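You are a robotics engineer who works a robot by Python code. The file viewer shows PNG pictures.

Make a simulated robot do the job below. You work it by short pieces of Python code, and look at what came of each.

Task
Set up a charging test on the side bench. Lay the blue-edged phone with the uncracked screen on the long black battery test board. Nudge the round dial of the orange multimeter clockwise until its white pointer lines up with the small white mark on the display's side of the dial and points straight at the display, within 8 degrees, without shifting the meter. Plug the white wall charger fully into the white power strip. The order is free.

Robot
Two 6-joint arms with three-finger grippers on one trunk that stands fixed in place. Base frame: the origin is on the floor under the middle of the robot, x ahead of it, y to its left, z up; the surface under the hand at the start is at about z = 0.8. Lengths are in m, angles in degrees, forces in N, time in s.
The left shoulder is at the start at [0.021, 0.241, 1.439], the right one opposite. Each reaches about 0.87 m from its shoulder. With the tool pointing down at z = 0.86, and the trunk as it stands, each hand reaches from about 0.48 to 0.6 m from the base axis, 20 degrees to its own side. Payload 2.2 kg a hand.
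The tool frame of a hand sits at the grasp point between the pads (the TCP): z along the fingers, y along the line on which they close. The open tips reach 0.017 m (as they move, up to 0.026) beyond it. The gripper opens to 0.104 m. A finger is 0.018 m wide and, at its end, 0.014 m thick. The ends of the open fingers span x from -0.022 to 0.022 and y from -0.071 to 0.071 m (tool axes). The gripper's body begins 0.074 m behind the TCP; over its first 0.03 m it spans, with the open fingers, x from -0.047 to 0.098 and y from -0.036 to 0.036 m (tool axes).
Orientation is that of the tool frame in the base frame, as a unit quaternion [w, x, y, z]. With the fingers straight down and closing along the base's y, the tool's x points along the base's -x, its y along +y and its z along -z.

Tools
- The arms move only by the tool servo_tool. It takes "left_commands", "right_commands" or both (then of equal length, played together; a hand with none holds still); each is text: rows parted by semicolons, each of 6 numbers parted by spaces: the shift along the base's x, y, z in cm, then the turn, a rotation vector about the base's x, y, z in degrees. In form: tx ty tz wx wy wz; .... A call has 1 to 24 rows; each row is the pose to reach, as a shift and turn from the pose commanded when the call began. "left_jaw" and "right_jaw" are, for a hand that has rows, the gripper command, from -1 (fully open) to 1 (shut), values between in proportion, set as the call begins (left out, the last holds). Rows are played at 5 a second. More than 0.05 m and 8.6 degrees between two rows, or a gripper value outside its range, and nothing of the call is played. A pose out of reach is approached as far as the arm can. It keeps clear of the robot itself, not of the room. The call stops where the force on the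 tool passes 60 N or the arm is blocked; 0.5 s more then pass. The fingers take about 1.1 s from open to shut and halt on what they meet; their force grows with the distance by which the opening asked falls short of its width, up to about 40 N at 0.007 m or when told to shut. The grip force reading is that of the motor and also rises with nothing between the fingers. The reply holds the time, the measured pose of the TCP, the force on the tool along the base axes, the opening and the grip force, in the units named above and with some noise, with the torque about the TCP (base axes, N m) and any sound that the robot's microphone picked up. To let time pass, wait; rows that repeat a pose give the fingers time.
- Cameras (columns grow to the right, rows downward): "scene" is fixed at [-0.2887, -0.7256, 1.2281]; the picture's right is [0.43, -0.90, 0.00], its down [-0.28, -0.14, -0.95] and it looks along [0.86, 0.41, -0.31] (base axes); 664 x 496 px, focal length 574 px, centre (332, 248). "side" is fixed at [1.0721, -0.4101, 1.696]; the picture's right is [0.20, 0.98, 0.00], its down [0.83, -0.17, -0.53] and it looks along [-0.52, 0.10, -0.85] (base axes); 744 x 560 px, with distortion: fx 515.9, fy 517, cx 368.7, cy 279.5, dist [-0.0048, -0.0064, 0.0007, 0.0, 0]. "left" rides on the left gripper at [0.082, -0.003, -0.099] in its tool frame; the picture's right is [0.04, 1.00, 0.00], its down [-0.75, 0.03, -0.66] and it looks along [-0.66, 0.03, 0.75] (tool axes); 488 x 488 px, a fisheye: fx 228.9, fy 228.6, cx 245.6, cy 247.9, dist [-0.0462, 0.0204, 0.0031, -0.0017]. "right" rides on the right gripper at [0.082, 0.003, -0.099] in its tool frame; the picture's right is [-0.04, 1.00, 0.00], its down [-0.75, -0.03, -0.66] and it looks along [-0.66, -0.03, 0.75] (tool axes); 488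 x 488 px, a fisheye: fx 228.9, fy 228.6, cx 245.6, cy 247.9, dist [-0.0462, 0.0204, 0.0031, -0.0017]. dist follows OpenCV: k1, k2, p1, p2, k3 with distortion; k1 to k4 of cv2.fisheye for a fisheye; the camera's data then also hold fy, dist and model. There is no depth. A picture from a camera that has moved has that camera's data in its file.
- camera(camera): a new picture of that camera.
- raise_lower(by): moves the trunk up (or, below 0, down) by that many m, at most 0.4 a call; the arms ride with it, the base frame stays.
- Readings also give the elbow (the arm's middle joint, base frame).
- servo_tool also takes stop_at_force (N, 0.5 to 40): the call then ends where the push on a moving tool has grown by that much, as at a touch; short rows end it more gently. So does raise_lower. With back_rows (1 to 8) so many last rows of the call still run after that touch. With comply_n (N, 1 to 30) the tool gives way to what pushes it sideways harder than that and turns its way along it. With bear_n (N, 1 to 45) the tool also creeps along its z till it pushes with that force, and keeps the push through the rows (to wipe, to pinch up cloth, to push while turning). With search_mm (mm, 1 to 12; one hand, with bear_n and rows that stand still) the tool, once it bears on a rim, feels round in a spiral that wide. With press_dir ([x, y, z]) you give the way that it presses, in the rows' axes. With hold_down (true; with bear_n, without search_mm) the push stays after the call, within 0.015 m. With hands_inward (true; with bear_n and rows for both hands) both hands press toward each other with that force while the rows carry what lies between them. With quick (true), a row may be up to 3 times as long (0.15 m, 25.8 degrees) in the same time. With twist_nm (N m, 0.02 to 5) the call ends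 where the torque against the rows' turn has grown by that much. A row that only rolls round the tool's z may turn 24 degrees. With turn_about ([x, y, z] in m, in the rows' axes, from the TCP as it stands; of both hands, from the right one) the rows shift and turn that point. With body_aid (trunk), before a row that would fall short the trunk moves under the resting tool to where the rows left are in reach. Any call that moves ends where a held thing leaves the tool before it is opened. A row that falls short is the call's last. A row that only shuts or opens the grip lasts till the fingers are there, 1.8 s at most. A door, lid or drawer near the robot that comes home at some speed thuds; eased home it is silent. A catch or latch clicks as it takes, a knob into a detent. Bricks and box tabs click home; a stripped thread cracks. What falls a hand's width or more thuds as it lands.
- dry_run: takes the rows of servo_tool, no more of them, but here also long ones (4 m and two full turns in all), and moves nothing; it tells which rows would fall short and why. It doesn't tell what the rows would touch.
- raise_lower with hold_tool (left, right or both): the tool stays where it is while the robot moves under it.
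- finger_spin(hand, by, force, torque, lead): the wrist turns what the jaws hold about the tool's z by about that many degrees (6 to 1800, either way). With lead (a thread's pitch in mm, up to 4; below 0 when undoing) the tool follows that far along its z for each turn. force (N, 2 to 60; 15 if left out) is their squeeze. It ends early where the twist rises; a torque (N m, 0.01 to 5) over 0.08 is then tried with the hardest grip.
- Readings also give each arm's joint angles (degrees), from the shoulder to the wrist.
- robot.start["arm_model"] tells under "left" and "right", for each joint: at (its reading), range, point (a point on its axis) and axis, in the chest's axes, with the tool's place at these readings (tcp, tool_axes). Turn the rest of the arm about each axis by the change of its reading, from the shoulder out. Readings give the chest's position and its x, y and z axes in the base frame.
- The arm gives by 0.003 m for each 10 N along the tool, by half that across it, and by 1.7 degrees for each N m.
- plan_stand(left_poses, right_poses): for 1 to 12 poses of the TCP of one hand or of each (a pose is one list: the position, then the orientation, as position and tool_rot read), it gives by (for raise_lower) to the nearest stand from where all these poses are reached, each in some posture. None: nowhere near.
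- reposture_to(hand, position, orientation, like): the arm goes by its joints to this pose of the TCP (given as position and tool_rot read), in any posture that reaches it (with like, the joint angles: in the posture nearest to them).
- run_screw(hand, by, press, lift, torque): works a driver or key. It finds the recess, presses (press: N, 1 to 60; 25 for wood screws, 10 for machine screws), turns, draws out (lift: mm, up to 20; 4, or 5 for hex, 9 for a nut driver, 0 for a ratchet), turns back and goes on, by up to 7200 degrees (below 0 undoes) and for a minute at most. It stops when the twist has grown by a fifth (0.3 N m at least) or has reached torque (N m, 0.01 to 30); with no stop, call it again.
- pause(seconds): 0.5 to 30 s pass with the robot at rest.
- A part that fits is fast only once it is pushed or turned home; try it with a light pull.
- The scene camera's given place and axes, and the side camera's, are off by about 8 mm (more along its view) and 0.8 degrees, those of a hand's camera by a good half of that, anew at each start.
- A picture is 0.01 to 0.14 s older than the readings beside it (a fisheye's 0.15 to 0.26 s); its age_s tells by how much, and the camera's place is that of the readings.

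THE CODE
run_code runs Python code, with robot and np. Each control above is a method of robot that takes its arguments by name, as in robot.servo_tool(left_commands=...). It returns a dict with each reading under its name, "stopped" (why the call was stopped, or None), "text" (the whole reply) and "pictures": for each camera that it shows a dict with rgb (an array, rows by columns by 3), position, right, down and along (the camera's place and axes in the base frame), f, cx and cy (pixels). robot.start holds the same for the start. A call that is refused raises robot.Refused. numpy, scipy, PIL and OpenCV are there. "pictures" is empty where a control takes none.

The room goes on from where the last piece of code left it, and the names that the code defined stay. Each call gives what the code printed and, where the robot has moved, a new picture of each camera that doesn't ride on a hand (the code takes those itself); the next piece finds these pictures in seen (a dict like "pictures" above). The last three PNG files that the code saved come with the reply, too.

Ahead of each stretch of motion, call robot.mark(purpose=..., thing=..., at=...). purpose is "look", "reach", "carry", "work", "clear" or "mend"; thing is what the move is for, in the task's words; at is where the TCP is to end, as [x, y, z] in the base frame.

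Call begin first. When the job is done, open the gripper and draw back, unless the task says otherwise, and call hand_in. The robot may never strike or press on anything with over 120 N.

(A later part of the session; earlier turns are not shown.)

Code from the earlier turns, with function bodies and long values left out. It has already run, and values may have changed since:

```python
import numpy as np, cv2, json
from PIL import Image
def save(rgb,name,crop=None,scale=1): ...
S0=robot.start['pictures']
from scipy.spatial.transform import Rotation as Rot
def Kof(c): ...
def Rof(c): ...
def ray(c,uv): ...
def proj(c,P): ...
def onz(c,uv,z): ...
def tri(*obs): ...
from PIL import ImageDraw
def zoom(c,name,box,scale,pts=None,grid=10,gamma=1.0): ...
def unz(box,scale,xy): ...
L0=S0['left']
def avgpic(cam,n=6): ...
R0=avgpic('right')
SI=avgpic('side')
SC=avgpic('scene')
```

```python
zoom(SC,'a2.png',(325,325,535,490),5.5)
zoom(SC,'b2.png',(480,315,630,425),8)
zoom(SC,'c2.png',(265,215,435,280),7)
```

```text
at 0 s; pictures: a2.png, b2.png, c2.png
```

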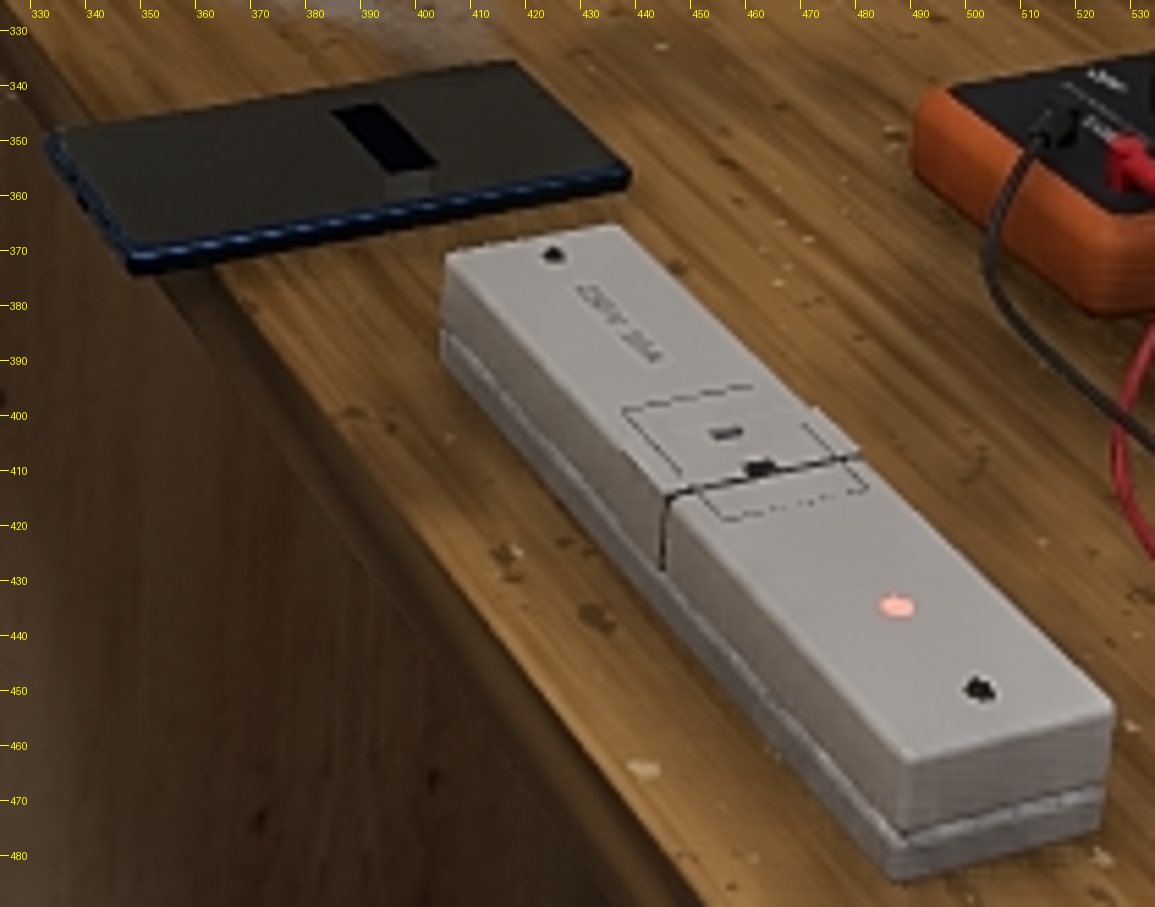

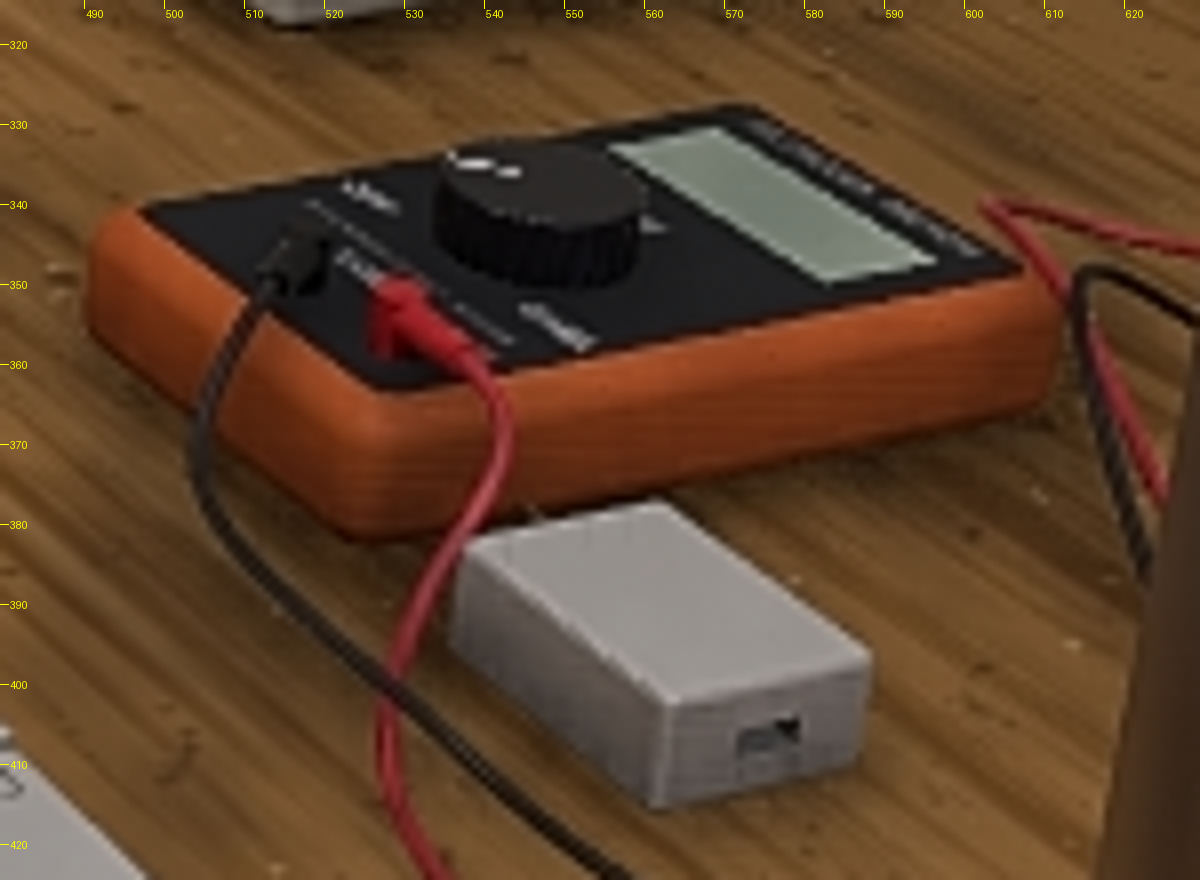

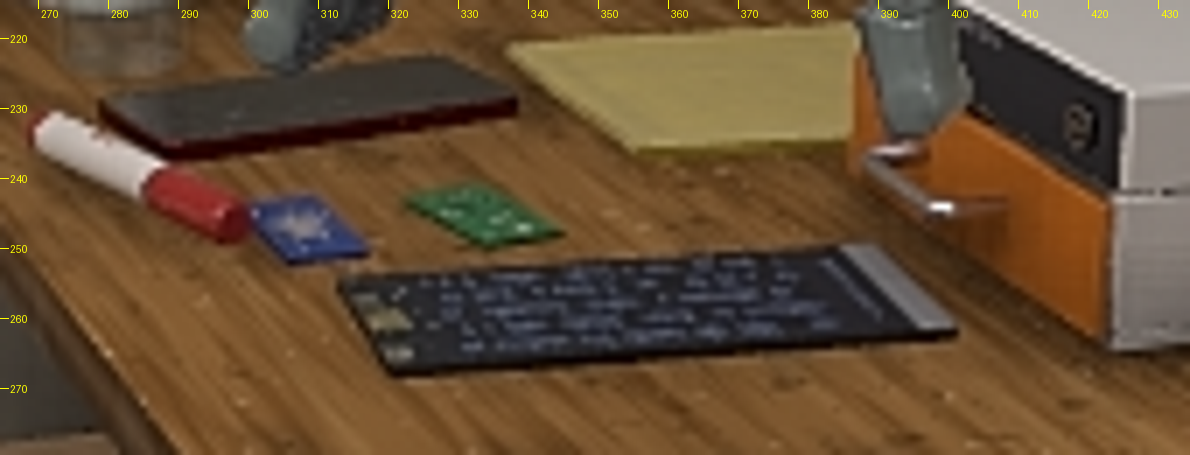

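```python
from scipy.optimize import least_squares
OBS=[]  # (view, point, uv, sigma)
VIEWS={'SI':('side',SI),'SC':('scene',SC),'R0':('right',R0)}
def add(view,box,scale,d,sig=0.5):
    for k,xy in d.items(): OBS.append((view,k,unz(box,scale,xy),sig))
add('R0',(55,60),8,dict(scr1=(160,210),led=(251,271),slot1=(439,392),slot2=(494,428),scr2=(822,656)),0.3)
add('R0',(55,60),8,dict(sA=(181,78),sB=(84,294),sC=(802,787),sD=(951,583),spot=(497,44)),0.7)
add('R0',(55,155),8,dict(c1=(181,141),c2=(133,266),c3=(283,376),c4=(334,246),d1=(326,671),d2=(503,790),d3=(478,841),d4=(301,725)))
add('R0',(165,115),8,dict(k1=(346,441),k2=(498,560),k3=(451,606),k4=(300,490)),0.4)
add('R0',(165,115),8,dict(p1=(568,88),p2=(846,325),p3=(355,803),p4=(96,614)),1)
add('SI',(160,180),7,dict(scr1=(142,146),led=(208,184),slot1=(334,259),slot2=(371,281),scr2=(573,400)),0.3)
add('SI',(160,180),7,dict(sA=(175,83),sB=(64,183),sC=(547,475),sD=(655,362),spot=(369,154)),0.7)
add('SI',(160,180),7,dict(k1=(820,573),k2=(922,636),k3=(892,671),k4=(789,607)),0.4)
add('SI',(160,180),7,dict(p1=(947,370),p2=(1133,474),p3=(823,828),p4=(634,710)),1)
add('SI',(120,255),9,dict(c1=(331,62),c2=(198,188),c3=(352,298),c4=(492,167),d1=(234,619),d2=(434,763),d3=(340,858),d4=(139,713)))
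add('SI',(380,370),6,dict(b1=(425,50),b2=(673,229),b4=(40,537),g1=(653,461),g2=(860,550),g3=(828,658),g4=(618,566),u1=(778,268),u2=(978,387),u3=(936,479),u4=(730,353)),0.7)
add('SC',(325,325),5.5,dict(scr1=(979,689),led=(897,606),slot1=(760,468),slot2=(727,433),scr2=(553,254)),0.3)
add('SC',(325,325),5.5,dict(sA=(908,762),sB=(1117,708),sC=(618,224),sD=(444,255),spot=(643,768)),0.7)
add('SC',(325,325),5.5,dict(k1=(390,172),k2=(330,108),k3=(378,102),k4=(440,166)),0.4)
add('SC',(325,325),5.5,dict(p1=(133,254),p2=(45,132),p3=(516,60),p4=(632,166)),1)
add('SC',(480,315),8,dict(c1=(667,704),c2=(874,655),c3=(660,499),c4=(459,541),d1=(829,282),d2=(609,147),d3=(716,127),d4=(938,261)))
add('SC',(265,215),7,dict(b1=(390,369),b2=(334,276),b4=(958,327),g1=(487,247),g2=(403,197),g3=(478,184),g4=(566,232),u1=(290,263),u2=(246,200),u3=(325,194),u4=(371,253)),0.7)
def corr(c,x):
    R=Rof(c); U,_,Vt=np.linalg.svd(R); R=U@Vt
    c2=dict(c); c2['position']=np.array(c['position'])+R@x[:3]
    R2=R@Rot.from_rotvec(x[3:6]).as_matrix()
    c2['right'],c2['down'],c2['along']=R2.T; return c2
CAMS=['side','scene','right']
CX={k:np.zeros(6) for k in CAMS}
PT={}
FLAT=[['scr1','led','slot1','slot2','scr2','sA','sB','sC','sD'],['c1','c2','c3','c4'],['d1','d2','d3','d4'],['k1','k2','k3','k4','p1','p2','p3','p4'],['g1','g2','g3','g4','u1','u2','u3','u4'],['b1','b2','b4']]
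EXTRA=[lambda P:[(P['g1'][2]-P['spot'][2]-0.002)/0.001]]
def bundle(verbose=True):
    from collections import Counter
    cnt=Counter(o[1] for o in OBS)
    names=sorted(k for k in cnt if cnt[k]>1)
    x0=np.concatenate([CX[k] for k in CAMS]+[tri(*[(corr(VIEWS[v][1],CX[VIEWS[v][0]]),uv) for v,k,uv,s in OBS if k==n])[0] for n in names])
    nc=6*len(CAMS)
    byv={v:[o for o in OBS if o[0]==v and o[1] in names] for v in VIEWS}
    def res(x,det=False):
        cx={k:x[6*i:6*i+6] for i,k in enumerate(CAMS)}
        P={n:x[nc+3*i:nc+3*i+3] for i,n in enumerate(names)}
        r=[];D={}
        for v,os in byv.items():
            if not os: continue
            c=corr(VIEWS[v][1],cx[VIEWS[v][0]])
            e=proj(c,[P[o[1]] for o in os])-np.array([o[2] for o in os])
            D[v]={o[1]:np.round(ee,1).tolist() for o,ee in zip(os,e) if np.linalg.norm(ee)>1}
            D[v]['rms']=float(np.sqrt((e**2).mean()))
            r+=list((e/np.array([o[3] for o in os])[:,None]).ravel())
        for k in CAMS:
            s=0.55 if k in('right','left') else 1
            r+=list(cx[k][:3]/(np.array([.004,.004,.007])*s))+list(cx[k][3:]/(np.radians(.5)*s))
        for g in FLAT:
            z=np.array([P[n][2] for n in g if n in P]); r+=list((z-z.mean())/0.0005)
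        for f in EXTRA: r+=f(P)
        return D if det else np.array(r)
    s=least_squares(res,x0,loss='soft_l1',f_scale=2,x_scale=0.001)
    for i,k in enumerate(CAMS): CX[k]=s.x[6*i:6*i+6]
    for i,n in enumerate(names): PT[n]=s.x[nc+3*i:nc+3*i+3]
    if verbose:
        for k in CAMS: print(k,CX[k][:3]*1000,np.degrees(CX[k][3:]))
        print(res(s.x,True))
def V(v): return corr(VIEWS[v][1],CX[VIEWS[v][0]])
bundle()
for n in PT: print(n,PT[n])
```

```text
side [-0.4267  1.5969  7.4224] [-0.1276 -0.1173  0.0726]
scene [ 0.4507  1.4996 -5.4256] [ 0.1292  0.1569 -0.4264]
right [ 0.5479  1.0606 -1.623 ] [0.0518 0.0387 0.0186]
{'SI': {'rms': 0.23192492477979115}, 'SC': {'p1': [0.5, -0.9], 'u2': [-1.0, 0.6], 'rms': 0.32651461689936306}, 'R0': {'rms': 0.21068788886659046}}
b1 [ 0.7615 -0.1986  0.7959]
b2 [ 0.8297 -0.1428  0.7961]
b4 [ 0.8785 -0.3442  0.796 ]
c1 [ 0.4095 -0.723   0.8136]
c2 [ 0.4377 -0.7522  0.8139]
c3 [ 0.474  -0.7168  0.814 ]
c4 [ 0.4445 -0.6871  0.8138]
d1 [ 0.5546 -0.7379  0.8223]
d2 [ 0.5964 -0.6962  0.8223]
d3 [ 0.6145 -0.7144  0.8224]
d4 [ 0.5725 -0.7563  0.8223]
g1 [ 0.8918 -0.1694  0.794 ]
g2 [ 0.9266 -0.1201  0.794 ]
g3 [ 0.9519 -0.1384  0.794 ]
g4 [ 0.9173 -0.1878  0.794 ]
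k1 [ 0.4494 -0.4827  0.8013]
k2 [ 0.4772 -0.4551  0.8014]
k3 [ 0.4872 -0.4656  0.8012]
k4 [ 0.4593 -0.4933  0.8011]
led [ 0.2834 -0.6517  0.8241]
p1 [ 0.3813 -0.4362  0.801 ]
p2 [ 0.4301 -0.3868  0.801 ]
p3 [ 0.534  -0.4916  0.801 ]
p4 [ 0.484  -0.5408  0.801 ]
sA [ 0.2374 -0.6627  0.8233]
sB [ 0.2718 -0.6968  0.8234]
sC [ 0.4131 -0.5559  0.8235]
sD [ 0.3786 -0.5211  0.8235]
scr1 [ 0.2634 -0.6717  0.8241]
scr2 [ 0.3885 -0.5464  0.8241]
slot1 [ 0.3205 -0.6144  0.8238]
slot2 [ 0.3309 -0.6042  0.8236]
spot [ 0.2512 -0.6092  0.792 ]
u1 [ 0.8463 -0.1164  0.794 ]
u2 [ 0.8913 -0.0724  0.7942]
u3 [ 0.913  -0.0933  0.7942]
u4 [ 0.8669 -0.1377  0.794 ]
at 0 s; pictures: none, as the robot has not moved
```

```python
def q_of(R):
    q=Rot.from_matrix(R).as_quat(); return [float(q[3]),float(q[0]),float(q[1]),float(q[2])]
def R_of(q): return Rot.from_quat([q[1],q[2],q[3],q[0]]).as_matrix()
RD=np.diag([-1.,1,-1])
def Rz(a): return Rot.from_euler('z',a,degrees=True).as_matrix()
def Ry(a): return Rot.from_euler('y',a,degrees=True).as_matrix()
def Rx(a): return Rot.from_euler('x',a,degrees=True).as_matrix()
def TR(yaw,tilt,roll=0): return Rz(yaw)@Ry(-tilt)@RD@Rz(roll)   # fingers lean toward heading yaw
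print(TR(0,30))
for p,R in [([0.854,-0.243,0.81],TR(-51,0)),([0.80,-0.243,0.81],TR(-51,0)),([0.75,-0.243,0.81],TR(-51,0)),([0.70,-0.243,0.81],TR(-51,0)),([0.68,-0.243,0.81],TR(-51,0)),([0.66,-0.243,0.81],TR(-51,0)),([0.835,-0.22,0.81],TR(-51,45)),([0.545,-0.685,0.84],TR(-45,0)),([0.545,-0.685,0.84],TR(-45,15)),([0.441,-0.72,0.81],TR(45,0)),([0.441,-0.72,0.81],TR(45,30))]:
    r=robot.plan_stand(right_poses=[list(p)+q_of(R)])
    print(p,r['text'])
print(r)
```

```text
[[-0.866  0.     0.5  ]
 [ 0.     1.     0.   ]
 [-0.5    0.    -0.866]]
[0.854, -0.243, 0.81] by: None
[0.8, -0.243, 0.81] by: None
[0.75, -0.243, 0.81] by: None
[0.7, -0.243, 0.81] by: None
[0.68, -0.243, 0.81] by: None
[0.66, -0.243, 0.81] by: -0.3
[0.835, -0.22, 0.81] by: None
[0.545, -0.685, 0.84] by: None
[0.545, -0.685, 0.84] by: -0.5
[0.441, -0.72, 0.81] by: -0.5
[0.441, -0.72, 0.81] by: -0.5
{'stopped': None, 'text': 'by: -0.5', 'by': -0.5, 'pictures': {}}
at 0 s; pictures: scene, side
```

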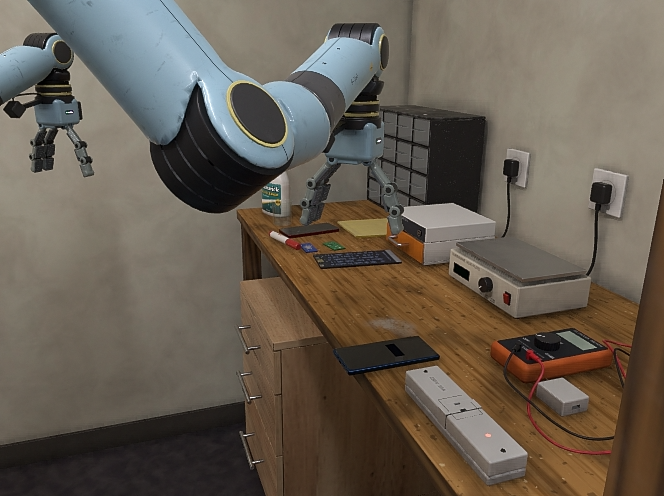

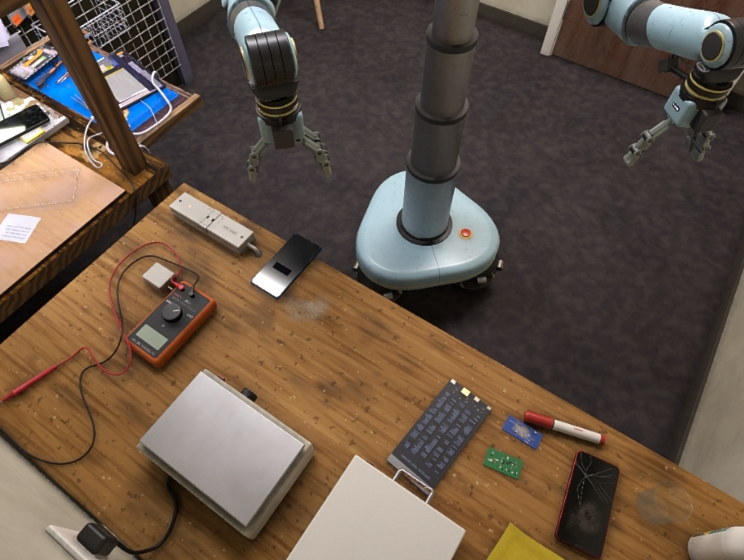

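```python
AM=robot.start['arm_model']['right']
JI=[0,1,3,4,5,6]
LO=np.array(AM['range'])[:,0];HI=np.array(AM['range'])[:,1]
CH0=np.array(robot.start['chest position']);CHR=np.array(robot.start['chest axes']).T
AX=[np.array(a,float)/(np.linalg.norm(a) or 1) for a in AM['axis']];PP=np.array(AM['point'])
def rod(a,t):
    K=np.array([[0,-a[2],a[1]],[a[2],0,-a[0]],[-a[1],a[0],0]]);return np.eye(3)+np.sin(t)*K+(1-np.cos(t))*K@K
def fk(q,dz=0):
    R=np.eye(3);t=np.zeros(3);pts=[]
    for i in range(7):
        pts.append(R@PP[i]+t)
        if i==2: continue
        Ri=rod(AX[i],np.radians(q[i]-AM['at'][i]));ti=PP[i]-Ri@PP[i]
        t=R@ti+t;R=R@Ri
    ch=CH0+[0,0,dz]
    return CHR@(R@np.array(AM['tcp'])+t)+ch, CHR@R@np.array(AM['tool_axes']).T,[CHR@p+ch for p in pts]
def ik(p,R,dz,q0):
    def f(x):
        q=np.zeros(7);q[JI]=x;P,Q,_=fk(q,dz)
        return np.r_[(P-p)*1000,np.degrees(Rot.from_matrix(Q@R.T).as_rotvec())*3]
    s=least_squares(f,np.clip(np.array(q0,float)[JI],LO[JI]+.01,HI[JI]-.01),bounds=(LO[JI],HI[JI]))
    q=np.zeros(7);q[JI]=s.x;return q,float(np.linalg.norm(s.fun))
Q0=np.array(robot.start['right_joint angles'])
print(fk(Q0))
EU=np.array([1,1,0])/2**.5;EV=np.array([1,-1,0])/2**.5;EZ=np.array([0,0,1.])
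def uv(p): return np.array([p@EU,p@EV,p[2]])
si,sc,r0=V('SI'),V('SC'),V('R0')
print('edge',[uv(onz(si,unz((160,180),7,x),0.792)) for x in [(170,18),(500,215),(880,430),(1100,550),(1185,597)]],[uv(onz(si,unz((380,370),6,x),0.792)) for x in [(790,0),(1078,168)]])
print('edge r0',[uv(onz(r0,unz((165,115),8,x),0.792)) for x in [(478,160),(785,388),(958,570)]])
for n in ['p1','p2','p3','p4','b1','b2','b4','c1','c2','c3','c4','slot1','slot2','sA','sB','sC','sD','d1','d2','d3','d4']: print(n,uv(PT[n]))
print('other bench',[onz(si,x,0.79) for x in [(168,168),(130,170),(145,150),(200,97),(0,300)]])
print('dial',tri((si,unz((120,255),9,(461,513))),(sc,unz((480,315),8,(541,183))),(r0,unz((55,155),8,(437,668)))))
print('ptr',tri((si,unz((120,255),9,(535,497))),(sc,unz((480,315),8,(450,158)))),tri((si,unz((120,255),9,(480,503))),(sc,unz((480,315),8,(520,173)))))
print('mark',tri((si,unz((120,255),9,(388,637))),(sc,unz((480,315),8,(652,226)))))
print('handle',tri((si,unz((380,370),6,(125,598))),(sc,unz((265,215),7,(935,208)))),tri((si,unz((380,370),6,(315,722))),(sc,unz((265,215),7,(872,158)))))
zoom(SC,'a.png',(0,20,120,190),6,gamma=0.7)
zoom(SI,'b.png',(610,20,744,180),6,gamma=0.6)
zoom(SC,'c.png',(280,10,420,245),4.5,gamma=0.7)
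```

```text
(array([ 0.4078, -0.4243,  1.0334]), array([[-1.    , -0.0006, -0.0002],
       [-0.0006,  1.    , -0.0004],
       [ 0.0002, -0.0004, -1.    ]]), [array([ 0.0208, -0.1704,  1.4399]), array([ 0.0208, -0.2414,  1.4399]), array([ 0.0353, -0.3008,  1.3571]), array([ 0.0992, -0.4396,  1.1692]), array([ 0.2045, -0.4465,  1.178 ]), array([ 0.4078, -0.4242,  1.2455]), array([ 0.4078, -0.4242,  1.1905])])
edge [array([-0.3487,  0.6018,  0.792 ]), array([-0.201 ,  0.6043,  0.792 ]), array([-0.0469,  0.6035,  0.792 ]), array([0.0358, 0.6017, 0.792 ]), array([0.067 , 0.6012, 0.792 ])] [array([0.4832, 0.6017, 0.792 ]), array([0.5779, 0.6025, 0.792 ])]
edge r0 [array([-0.0405,  0.6016,  0.792 ]), array([0.0339, 0.5968, 0.792 ]), array([0.0876, 0.6004, 0.792 ])]
p1 [-0.0388  0.578   0.801 ]
p2 [0.0307 0.5777 0.801 ]
p3 [0.03   0.7252 0.801 ]
p4 [-0.0401  0.7246  0.801 ]
b1 [0.398  0.679  0.7959]
b2 [0.4857 0.6877 0.7961]
b4 [0.3778 0.8646 0.796 ]
c1 [-0.2217  0.8008  0.8136]
c2 [-0.2224  0.8413  0.8139]
c3 [-0.1717  0.842   0.814 ]
c4 [-0.1715  0.8002  0.8138]
slot1 [-0.2078  0.6611  0.8238]
slot2 [-0.1933  0.6612  0.8236]
sA [-0.3008  0.6365  0.8233]
sB [-0.3006  0.6849  0.8234]
sC [-0.101   0.6852  0.8235]
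sD [-0.1008  0.6362  0.8235]
d1 [-0.1296  0.9139  0.8223]
d2 [-0.0706  0.9139  0.8223]
d3 [-0.0706  0.9397  0.8224]
d4 [-0.13    0.9396  0.8223]
other bench [array([ 0.1242, -0.7092,  0.79  ]), array([ 0.1127, -0.7977,  0.79  ]), array([ 0.0522, -0.7647,  0.79  ]), array([-0.1181, -0.6281,  0.79  ]), array([ 0.4236, -1.0401,  0.79  ])]
dial (array([ 0.5461, -0.6871,  0.8353]), [0.3, 0.3, 0.5])
ptr (array([ 0.5462, -0.6709,  0.8365]), [0.3, 0.3]) (array([ 0.5453, -0.6828,  0.8364]), [0.3, 0.3])
mark (array([ 0.5648, -0.7063,  0.8217]), [0.3, 0.3])
handle (array([ 0.9046, -0.3267,  0.8261]), [0.9, 0.9]) (array([ 0.9455, -0.2873,  0.827 ]), [1.4, 1.4])
at 0 s; pictures: a.png, b.png, c.png
```

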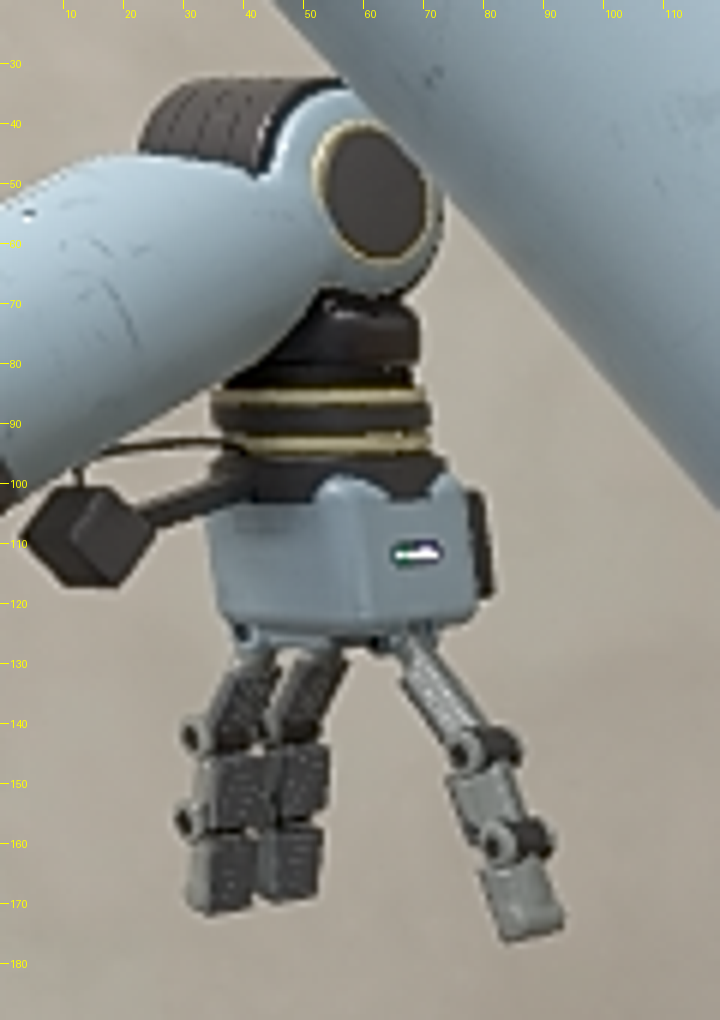

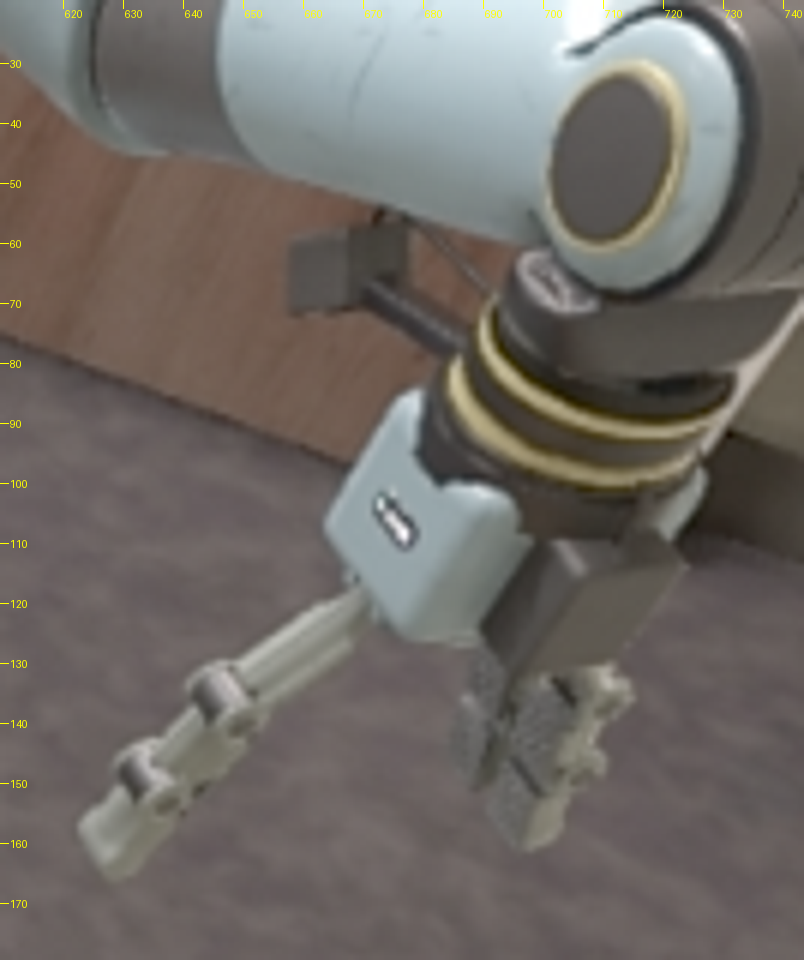

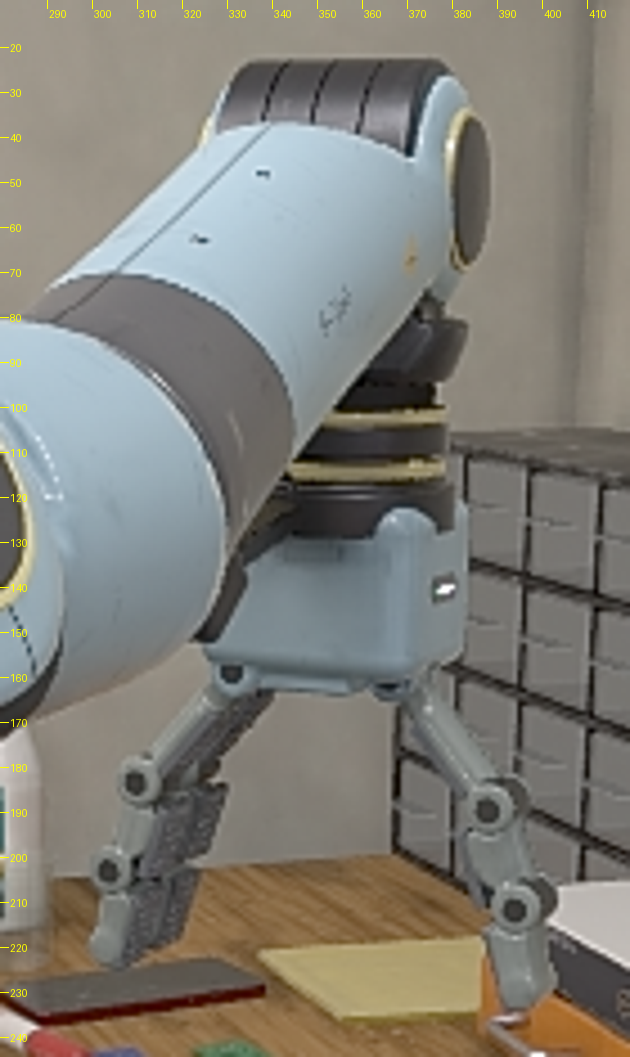

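```python
def B(u,v,z): return u*EU+v*EV+z*EZ
def rect(c,cen,half,res=0.0002,e1=None,e2=None,gamma=1):
    # top view: right = -u, up = +v (as seen from the robot's side)
    e1=-EU if e1 is None else e1; e2=-EV if e2 is None else e2
    n=int(round(2*half/res)); g=(np.arange(n)-(n-1)/2)*res
    X,Y=np.meshgrid(g,g); P=np.array(cen)+X[...,None]*e1+Y[...,None]*e2
    m=proj(c,P.reshape(-1,3)).reshape(n,n,2).astype(np.float32)
    im=cv2.remap(np.asarray(c['rgb']).astype(np.float32),m[...,0],m[...,1],cv2.INTER_CUBIC).clip(0,255)
    return 255*(im/255)**gamma
DC=np.array([0.5461,-0.6871,0.8358])
ims=[rect(c,DC,0.04,gamma=0.6).astype(np.uint8).copy() for c in (si,sc,r0)]
for im in ims:
    cv2.circle(im,(200,200),85,(0,255,0),1);cv2.circle(im,(200,200),2,(0,255,0),1)
save(np.hstack(ims),'a.png')
def show(name,p,R,dz,q0):
    q,e=ik(np.array(p),R,dz,q0);pts=fk(q,dz)[2]
    print(name,'dz',dz,np.round(q,0),'err %.1f'%e,'elbow',np.round(pts[3],3),'wrist',np.round(pts[5],3),'d %.3f'%np.linalg.norm(pts[5]-pts[1]));return q
G=B(-0.0042,0.579,0.8085)
q=show('pre',G-0.04*TR(-45,60)[:,2],TR(-45,60),-0.14,Q0)
q=show('grasp',G,TR(-45,60),-0.14,q)
bc=(PT['b2']+PT['b4'])/2;bd=PT['b4']-PT['b1'];bd/=np.linalg.norm(bd);print(bc,np.degrees(np.arctan2(bd[1],bd[0])))
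for psi in (-30,-34,-37,-40):
  for back in (0.0,0.012):
    d=Rz(psi)[:,0];p=bc-back*bd-0.073*d;p[2]=0.828
    show('place %d %.3f'%(psi,back),p,TR(psi,55),-0.43,[60,0,0,50,-40,-50,0])
for t in (10,15,20):
    for ro in (67,0,-67):
        show('dial %d %d'%(t,ro),DC+[0,0,0.012],Rz(-40)@Ry(-t)@Rz(ro)@RD,-0.43,[70,40,0,50,0,-70,0])
for t in (0,15,25,35):
    show('chg %d'%t,B(-0.197,0.821,0.80)-0.02*TR(45,t,180)[:,2],TR(45,t,180),-0.43,[70,40,0,50,0,-70,80])
    for dz in (-0.43,-0.3): show('  ins %d'%t,B(-0.2005,0.655,0.86),TR(-45,90-t,0),dz,[20,40,0,110,0,-70,0])
```

```text
pre dz -0.14 [-19.   4.   0. 109. -48. -53.  65.] err 0.0 elbow [-0.064 -0.263  0.967] wrist [ 0.252 -0.258  0.935] d 0.433
grasp dz -0.14 [-15.   8.   0. 102. -46. -51.  68.] err 0.0 elbow [-0.038 -0.287  0.963] wrist [ 0.277 -0.282  0.915] d 0.464
[ 0.8541 -0.2435  0.796 ] -51.21104008810136
place -30 0.000 dz -0.43 [ 63. -12.   0.  44. -40. -64.  42.] err 0.0 elbow [ 0.333 -0.171  0.883] wrist [ 0.64 -0.12  0.95] d 0.634
place -30 0.012 dz -0.43 [ 61. -13.   0.  47. -41. -66.  41.] err 0.0 elbow [ 0.328 -0.164  0.875] wrist [ 0.633 -0.111  0.95 ] d 0.629
place -34 0.000 dz -0.43 [ 67. -13.   0.  36. -45. -64.  49.] err 0.0 elbow [ 0.34  -0.166  0.905] wrist [ 0.65  -0.106  0.95 ] d 0.646
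place -34 0.012 dz -0.43 [ 65. -14.   0.  40. -45. -66.  48.] err 0.0 elbow [ 0.335 -0.159  0.895] wrist [ 0.642 -0.096  0.95 ] d 0.641
place -37 0.000 dz -0.43 [ 71. -13.   0.  27. -48. -64.  56.] err 0.0 elbow [ 0.347 -0.163  0.93 ] wrist [ 0.657 -0.095  0.95 ] d 0.656
place -37 0.012 dz -0.43 [ 69. -14.   0.  33. -48. -66.  54.] err 0.0 elbow [ 0.341 -0.156  0.916] wrist [ 0.65  -0.086  0.95 ] d 0.651
place -40 0.000 dz -0.43 [ 80. -14.   0.  11. -51. -60.  67.] err 2.1 elbow [ 0.354 -0.161  0.978] wrist [ 0.662 -0.086  0.949] d 0.663
place -40 0.012 dz -0.43 [ 75. -15.   0.  19. -51. -64.  63.] err 0.0 elbow [ 0.349 -0.154  0.953] wrist [ 0.658 -0.076  0.95 ] d 0.661
dial 10 67 dz -0.43 [ 77.  42.   0.  30.   9. -99. -65.] err 0.0 elbow [ 0.277 -0.47   0.98 ] wrist [ 0.518 -0.663  1.057] d 0.654
dial 10 0 dz -0.43 [ 77.  42.   0.  30.   9. -99.   2.] err 0.0 elbow [ 0.277 -0.47   0.981] wrist [ 0.518 -0.663  1.057] d 0.654
dial 10 -67 dz -0.43 [ 77.  42.   0.  30.   9. -99.  69.] err 0.0 elbow [ 0.277 -0.47   0.981] wrist [ 0.518 -0.663  1.057] d 0.654
dial 15 67 dz -0.43 [  67.   44.    0.   44.   16. -101.  -61.] err 0.0 elbow [ 0.261 -0.479  0.942] wrist [ 0.504 -0.652  1.053] d 0.635
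dial 15 0 dz -0.43 [  67.   44.    0.   44.   16. -101.    6.] err 0.0 elbow [ 0.261 -0.479  0.942] wrist [ 0.504 -0.652  1.053] d 0.635
dial 15 -67 dz -0.43 [  67.   44.    0.   44.   16. -101.   73.] err 0.0 elbow [ 0.261 -0.479  0.942] wrist [ 0.504 -0.652  1.053] d 0.635
dial 20 67 dz -0.43 [ 60.  46.   0.  53.  20. -99. -58.] err 0.0 elbow [ 0.244 -0.487  0.917] wrist [ 0.491 -0.64   1.047] d 0.617
dial 20 0 dz -0.43 [ 60.  46.   0.  53.  20. -99.   9.] err 0.0 elbow [ 0.244 -0.487  0.917] wrist [ 0.491 -0.64   1.047] d 0.618
dial 20 -67 dz -0.43 [ 60.  46.   0.  53.  20. -99.  76.] err 0.0 elbow [ 0.244 -0.487  0.917] wrist [ 0.491 -0.641  1.047] d 0.618
chg 0 dz -0.43 [  61.   53.    0.   42.   25. -112.   95.] err 0.0 elbow [ 0.216 -0.516  0.938] wrist [ 0.441 -0.72   1.032] d 0.637
  ins 0 dz -0.43 [ -44.   90.    0.  130.  -30. -109.  122.] err 60.0 elbow [ 0.043 -0.585  0.989] wrist [ 0.232 -0.406  0.805] d 0.337
  ins 0 dz -0.3 [-62.  90.   0. 120. -39. -94. 140.] err 1.8 elbow [ 0.035 -0.585  1.113] wrist [ 0.173 -0.454  0.858] d 0.384
chg 15 dz -0.43 [  60.   58.    0.   38.   43. -108.   95.] err 0.0 elbow [ 0.191 -0.534  0.946] wrist [ 0.399 -0.762  1.024] d 0.644
  ins 15 dz -0.43 [ -31.   90.    0.  134.   -8. -107.  112.] err 76.9 elbow [ 0.047 -0.585  0.994] wrist [ 0.26  -0.386  0.865] d 0.315
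  ins 15 dz -0.3 [-56.  90.   0. 123. -25. -90. 133.] err 28.5 elbow [ 0.038 -0.585  1.115] wrist [ 0.197 -0.436  0.882] d 0.367
chg 25 dz -0.43 [  60.   61.    0.   33.   53. -106.   92.] err 0.0 elbow [ 0.181 -0.541  0.953] wrist [ 0.372 -0.789  1.01 ] d 0.651
  ins 25 dz -0.43 [ -20.   90.    0.  134.   11. -106.  103.] err 84.0 elbow [ 0.049 -0.585  1.   ] wrist [ 0.283 -0.386  0.914] d 0.315
  ins 25 dz -0.3 [-49.  90.   0. 125. -13. -88. 127.] err 44.1 elbow [ 0.041 -0.585  1.117] wrist [ 0.22  -0.427  0.906] d 0.358
chg 35 dz -0.43 [  65.   62.    0.   22.   58. -104.   86.] err 0.0 elbow [ 0.179 -0.545  0.968] wrist [ 0.347 -0.814  0.99 ] d 0.659
  ins 35 dz -0.43 [  -9.   90.    0.  130.   30. -105.   93.] err 86.6 elbow [ 0.051 -0.585  1.005] wrist [ 0.309 -0.403  0.965] d 0.333
  ins 35 dz -0.3 [-41.  90.   0. 126.   3. -86. 117.] err 56.5 elbow [ 0.044 -0.585  1.12 ] wrist [ 0.25  -0.425  0.938] d 0.356
at 0 s; pictures: a.png
```

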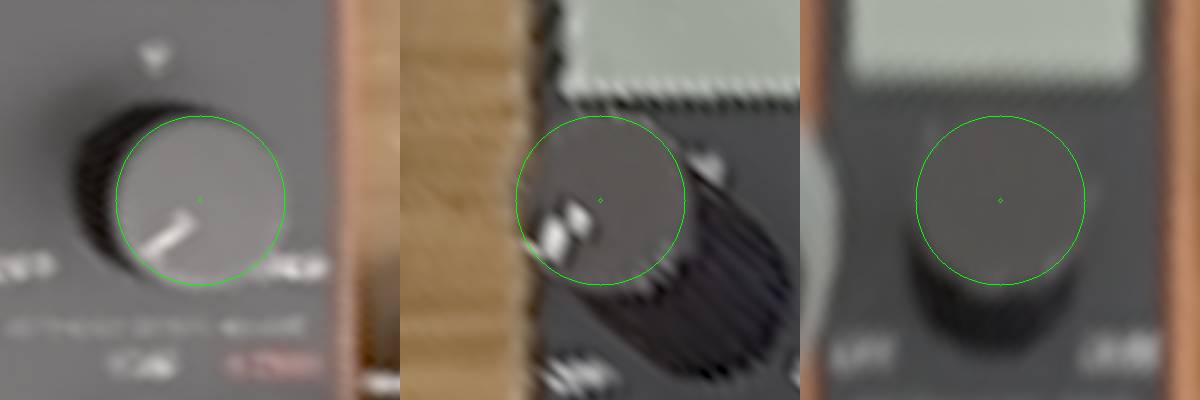

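```python
from scipy.spatial.transform import Slerp
ST={'r':robot.start}
def cur():
    r=ST['r'];return np.array(r['right_position'],float),R_of(r['right_tool_rot'])
def dzc(): return ST['r']['chest position'][2]-CH0[2]
def rep(r):
    ST['r']=r
    p,R=cur()
    print('t',r['time_s'],'stop',r['stopped'],'| p',p,'uv',uv(p),'| z',R[:,2],'y',R[:,1],'| F',r['right_contact_force'],'M',r['right_moment'],'gap',r['right_finger_gap'],'grip',r['right_grasp_force'],'q',r['right_joint angles'],'dz %.3f'%dzc())
    ex=[l for l in r['text'].split('\n') if not l.startswith(('time_s','left_','right_pos','right_tool','right_contact_force:','right_moment','right_finger','right_grasp','right_joint','right_elbow','trunk travel','chest'))]
    if ex: print('   ',ex)
    return r
def jaw(g): return float(np.clip(1-2*g/0.104,-1,1))
def path(wps,vmax=0.03,wmax=7.0,start=None,nmin=2,ease=True,smooth=0):
    p0,R0_=start or cur()
    P=[p0]+[np.array(w[0],float) for w in wps];Rs=[R0_]+[w[1] for w in wps]
    c=[0]
    for i in range(len(wps)):
        c.append(c[-1]+max(np.linalg.norm(P[i+1]-P[i])/vmax,np.degrees(Rot.from_matrix(Rs[i+1]@Rs[i].T).magnitude())/wmax,1e-3))
    T=c[-1]
    n=max(nmin,int(np.ceil(T+(1.6 if ease else 0))))
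    w=np.ones(n)
    if ease and n>=4: w[0]=w[-1]=.4;w[1]=w[-2]=.8
    s=np.minimum(np.cumsum(w)/w.sum()*T,T)
    sl=Slerp(c,Rot.from_matrix(Rs));P=np.array(P)
    at=lambda t:np.array([np.interp(t,c,P[:,k]) for k in range(3)])
    out=[]
    for t in s:
        h=min(smooth,t,T-t)
        out.append((np.mean([at(t+d) for d in np.linspace(-h,h,9)],0),sl(t).as_matrix()))
    return out
def rows(poses,start=None):
    p0,R0_=start or cur()
    return '; '.join(' '.join('%.3f'%x for x in np.r_[(p-p0)*100,np.degrees(Rot.from_matrix(R@R0_.T).as_rotvec())]) for p,R in poses)
def check(poses,dz=None,q=None,every=1):
    q=np.array(ST['r']['right_joint angles']) if q is None else q;dz=dzc() if dz is None else dz
    for i,(p,R) in enumerate(poses):
        q,e=ik(p,R,dz,q);pts=fk(q,dz)[2]
        if i%every==0 or i==len(poses)-1 or e>0.5: print(i,uv(p),np.round(q),'e %.1f'%e,'elb',np.round(pts[3],2),'wr',np.round(pts[5],2),'d %.3f'%np.linalg.norm(pts[5]-pts[1]))
    return q
def play(poses,gap=None,start=None,**kw):
    if gap is not None: kw['right_jaw']=jaw(gap)
    return rep(robot.servo_tool(right_commands=rows(poses,start),**kw))
l0=L0
print('cabinet',[uv(onz(l0,(x/2,y/2),z)) for x,y,z in [(357,307,0),(470,405,0),(462,565,0.62)]])
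robot.mark(purpose='reach',thing='blue-edged phone',at=G.tolist())
rep(robot.raise_lower(by=-0.14))
R1=avgpic('right');VIEWS['R1']=('right',R1)
r1=V('R1')
zoom(R1,'a.png',(0,0,488,488),2,pts=proj(r1,list(PT.values())),grid=50)
```

```text
cabinet [array([0.4714, 0.6077, 0.    ]), array([0.8946, 0.6056, 0.    ]), array([0.8719, 0.5718, 0.62  ])]
t 2.3 stop None | p [ 0.4073 -0.4241  0.8927] uv [-0.0119  0.5879  0.8927] | z [ 0.  0. -1.] y [0. 1. 0.] | F [-0.7, 0.5, -0.1] M [0.0, -0.01, -0.02] gap 0.1038 grip 0.1 q [10.2, 36.0, 0.0, 101.4, 37.6, -108.2, 7.0] dz -0.141
at 2 s; pictures: scene, side, a.png
```

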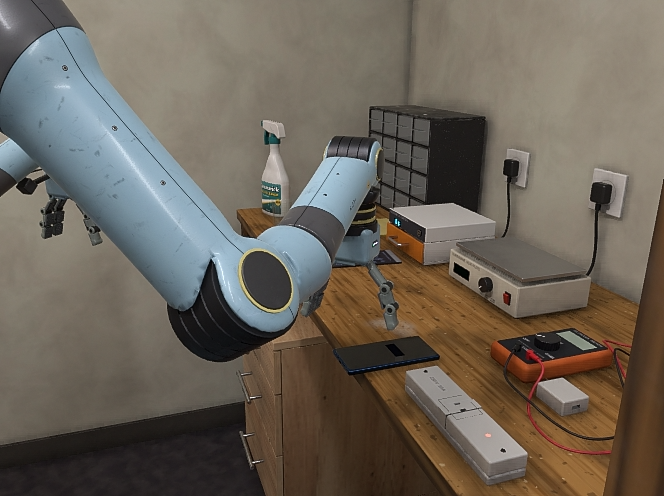

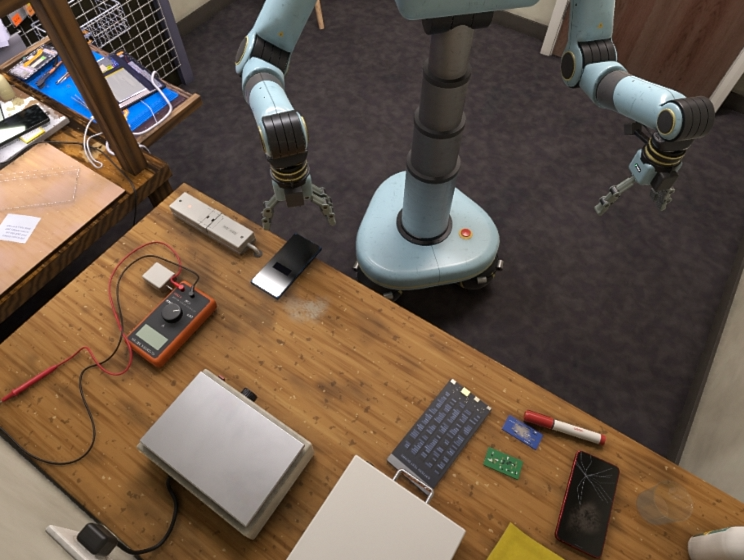

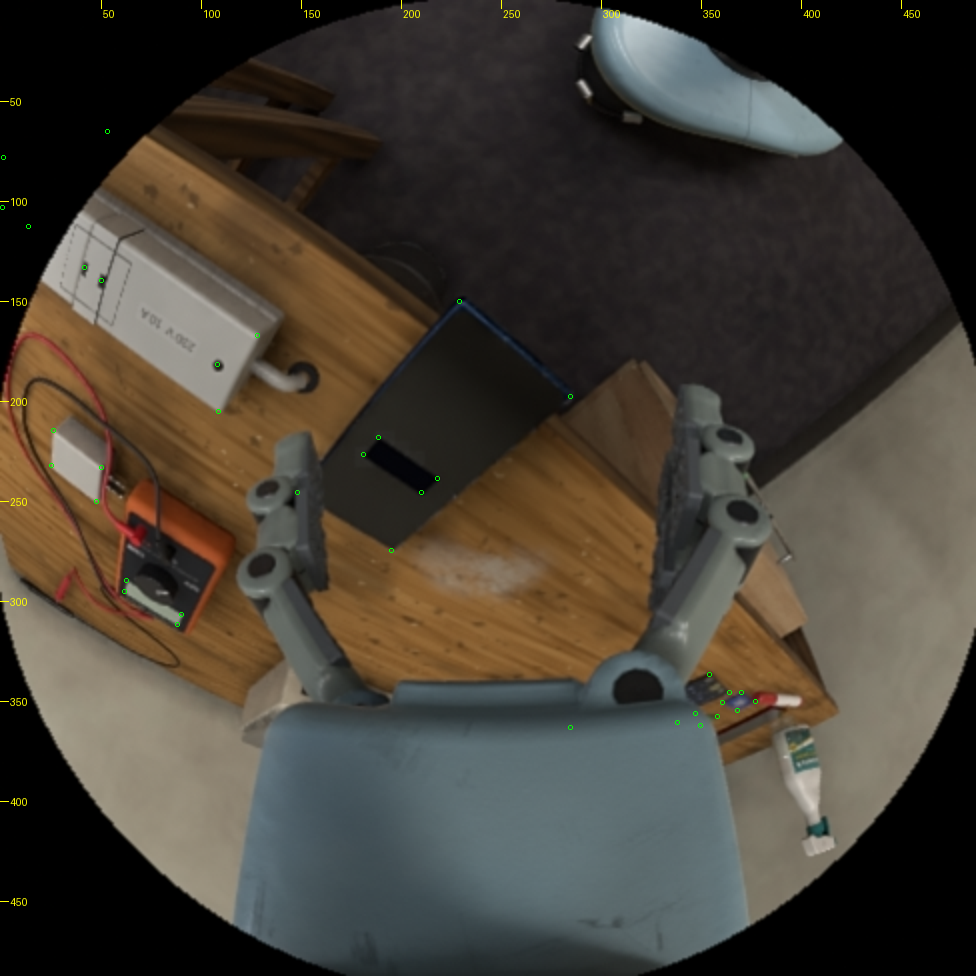

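```python
RG=TR(-44.7,60)
PRE=G-0.035*RG[:,2]
ps=path([(PRE+[0,0,0.02]-0.005*EV,TR(-36,48)),(PRE,RG)],wmax=7.5)
check(ps)
print(robot.dry_run(right_commands=rows(ps))['text'])
zoom(R1,'a.png',(15,110,145,260),7)
zoom(R1,'b.png',(150,140,300,285),7,gamma=0.7)
```

```text
0 [-0.0115  0.5858  0.8905] [   8.   36.    0.  102.   36. -106.    9.] e 0.0 elb [ 0.09 -0.44  1.03] wr [ 0.4  -0.42  1.1 ] d 0.461
1 [-0.0108  0.5815  0.886 ] [   4.   36.    0.  106.   35. -101.   14.] e 0.0 elb [ 0.07 -0.45  1.03] wr [ 0.38 -0.41  1.1 ] d 0.445
2 [-0.0099  0.5762  0.8804] [ -0.  37.   0. 111.  31. -95.  20.] e 0.0 elb [ 0.05 -0.45  1.02] wr [ 0.36 -0.4   1.09] d 0.426
3 [-0.009   0.5709  0.8747] [ -5.  36.   0. 114.  25. -90.  26.] e 0.0 elb [ 0.03 -0.44  1.02] wr [ 0.34 -0.38  1.08] d 0.411
4 [-0.0081  0.5656  0.8691] [ -8.  33.   0. 117.  18. -85.  31.] e 0.0 elb [ 0.01 -0.43  1.01] wr [ 0.32 -0.37  1.06] d 0.398
5 [-0.0072  0.5603  0.8635] [-12.  30.   0. 119.   9. -80.  35.] e 0.0 elb [-0.01 -0.41  1.  ] wr [ 0.3  -0.35  1.05] d 0.390
6 [-0.0063  0.555   0.8579] [-15.  25.   0. 120.   0. -75.  39.] e 0.0 elb [-0.03 -0.39  0.99] wr [ 0.28 -0.33  1.03] d 0.386
7 [-0.0054  0.5497  0.8523] [-17.  20.   0. 119. -10. -70.  43.] e 0.0 elb [-0.05 -0.36  0.98] wr [ 0.27 -0.31  1.01] d 0.386
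8 [-0.0045  0.5443  0.8467] [-19.  15.   0. 118. -20. -64.  48.] e 0.0 elb [-0.06 -0.33  0.98] wr [ 0.26 -0.3   0.99] d 0.391
9 [-0.0044  0.5458  0.8376] [-20.   9.   0. 115. -32. -58.  54.] e 0.0 elb [-0.07 -0.3   0.97] wr [ 0.25 -0.28  0.97] d 0.409
10 [-0.0044  0.5477  0.8299] [-19.   6.   0. 111. -42. -54.  61.] e 0.0 elb [-0.06 -0.28  0.97] wr [ 0.25 -0.27  0.94] d 0.426
11 [-0.0044  0.5487  0.826 ] [-19.   4.   0. 109. -48. -53.  65.] e 0.0 elb [-0.06 -0.27  0.97] wr [ 0.25 -0.26  0.93] d 0.436
every row is in reach
at 2 s; pictures: scene, side, a.png, b.png
```

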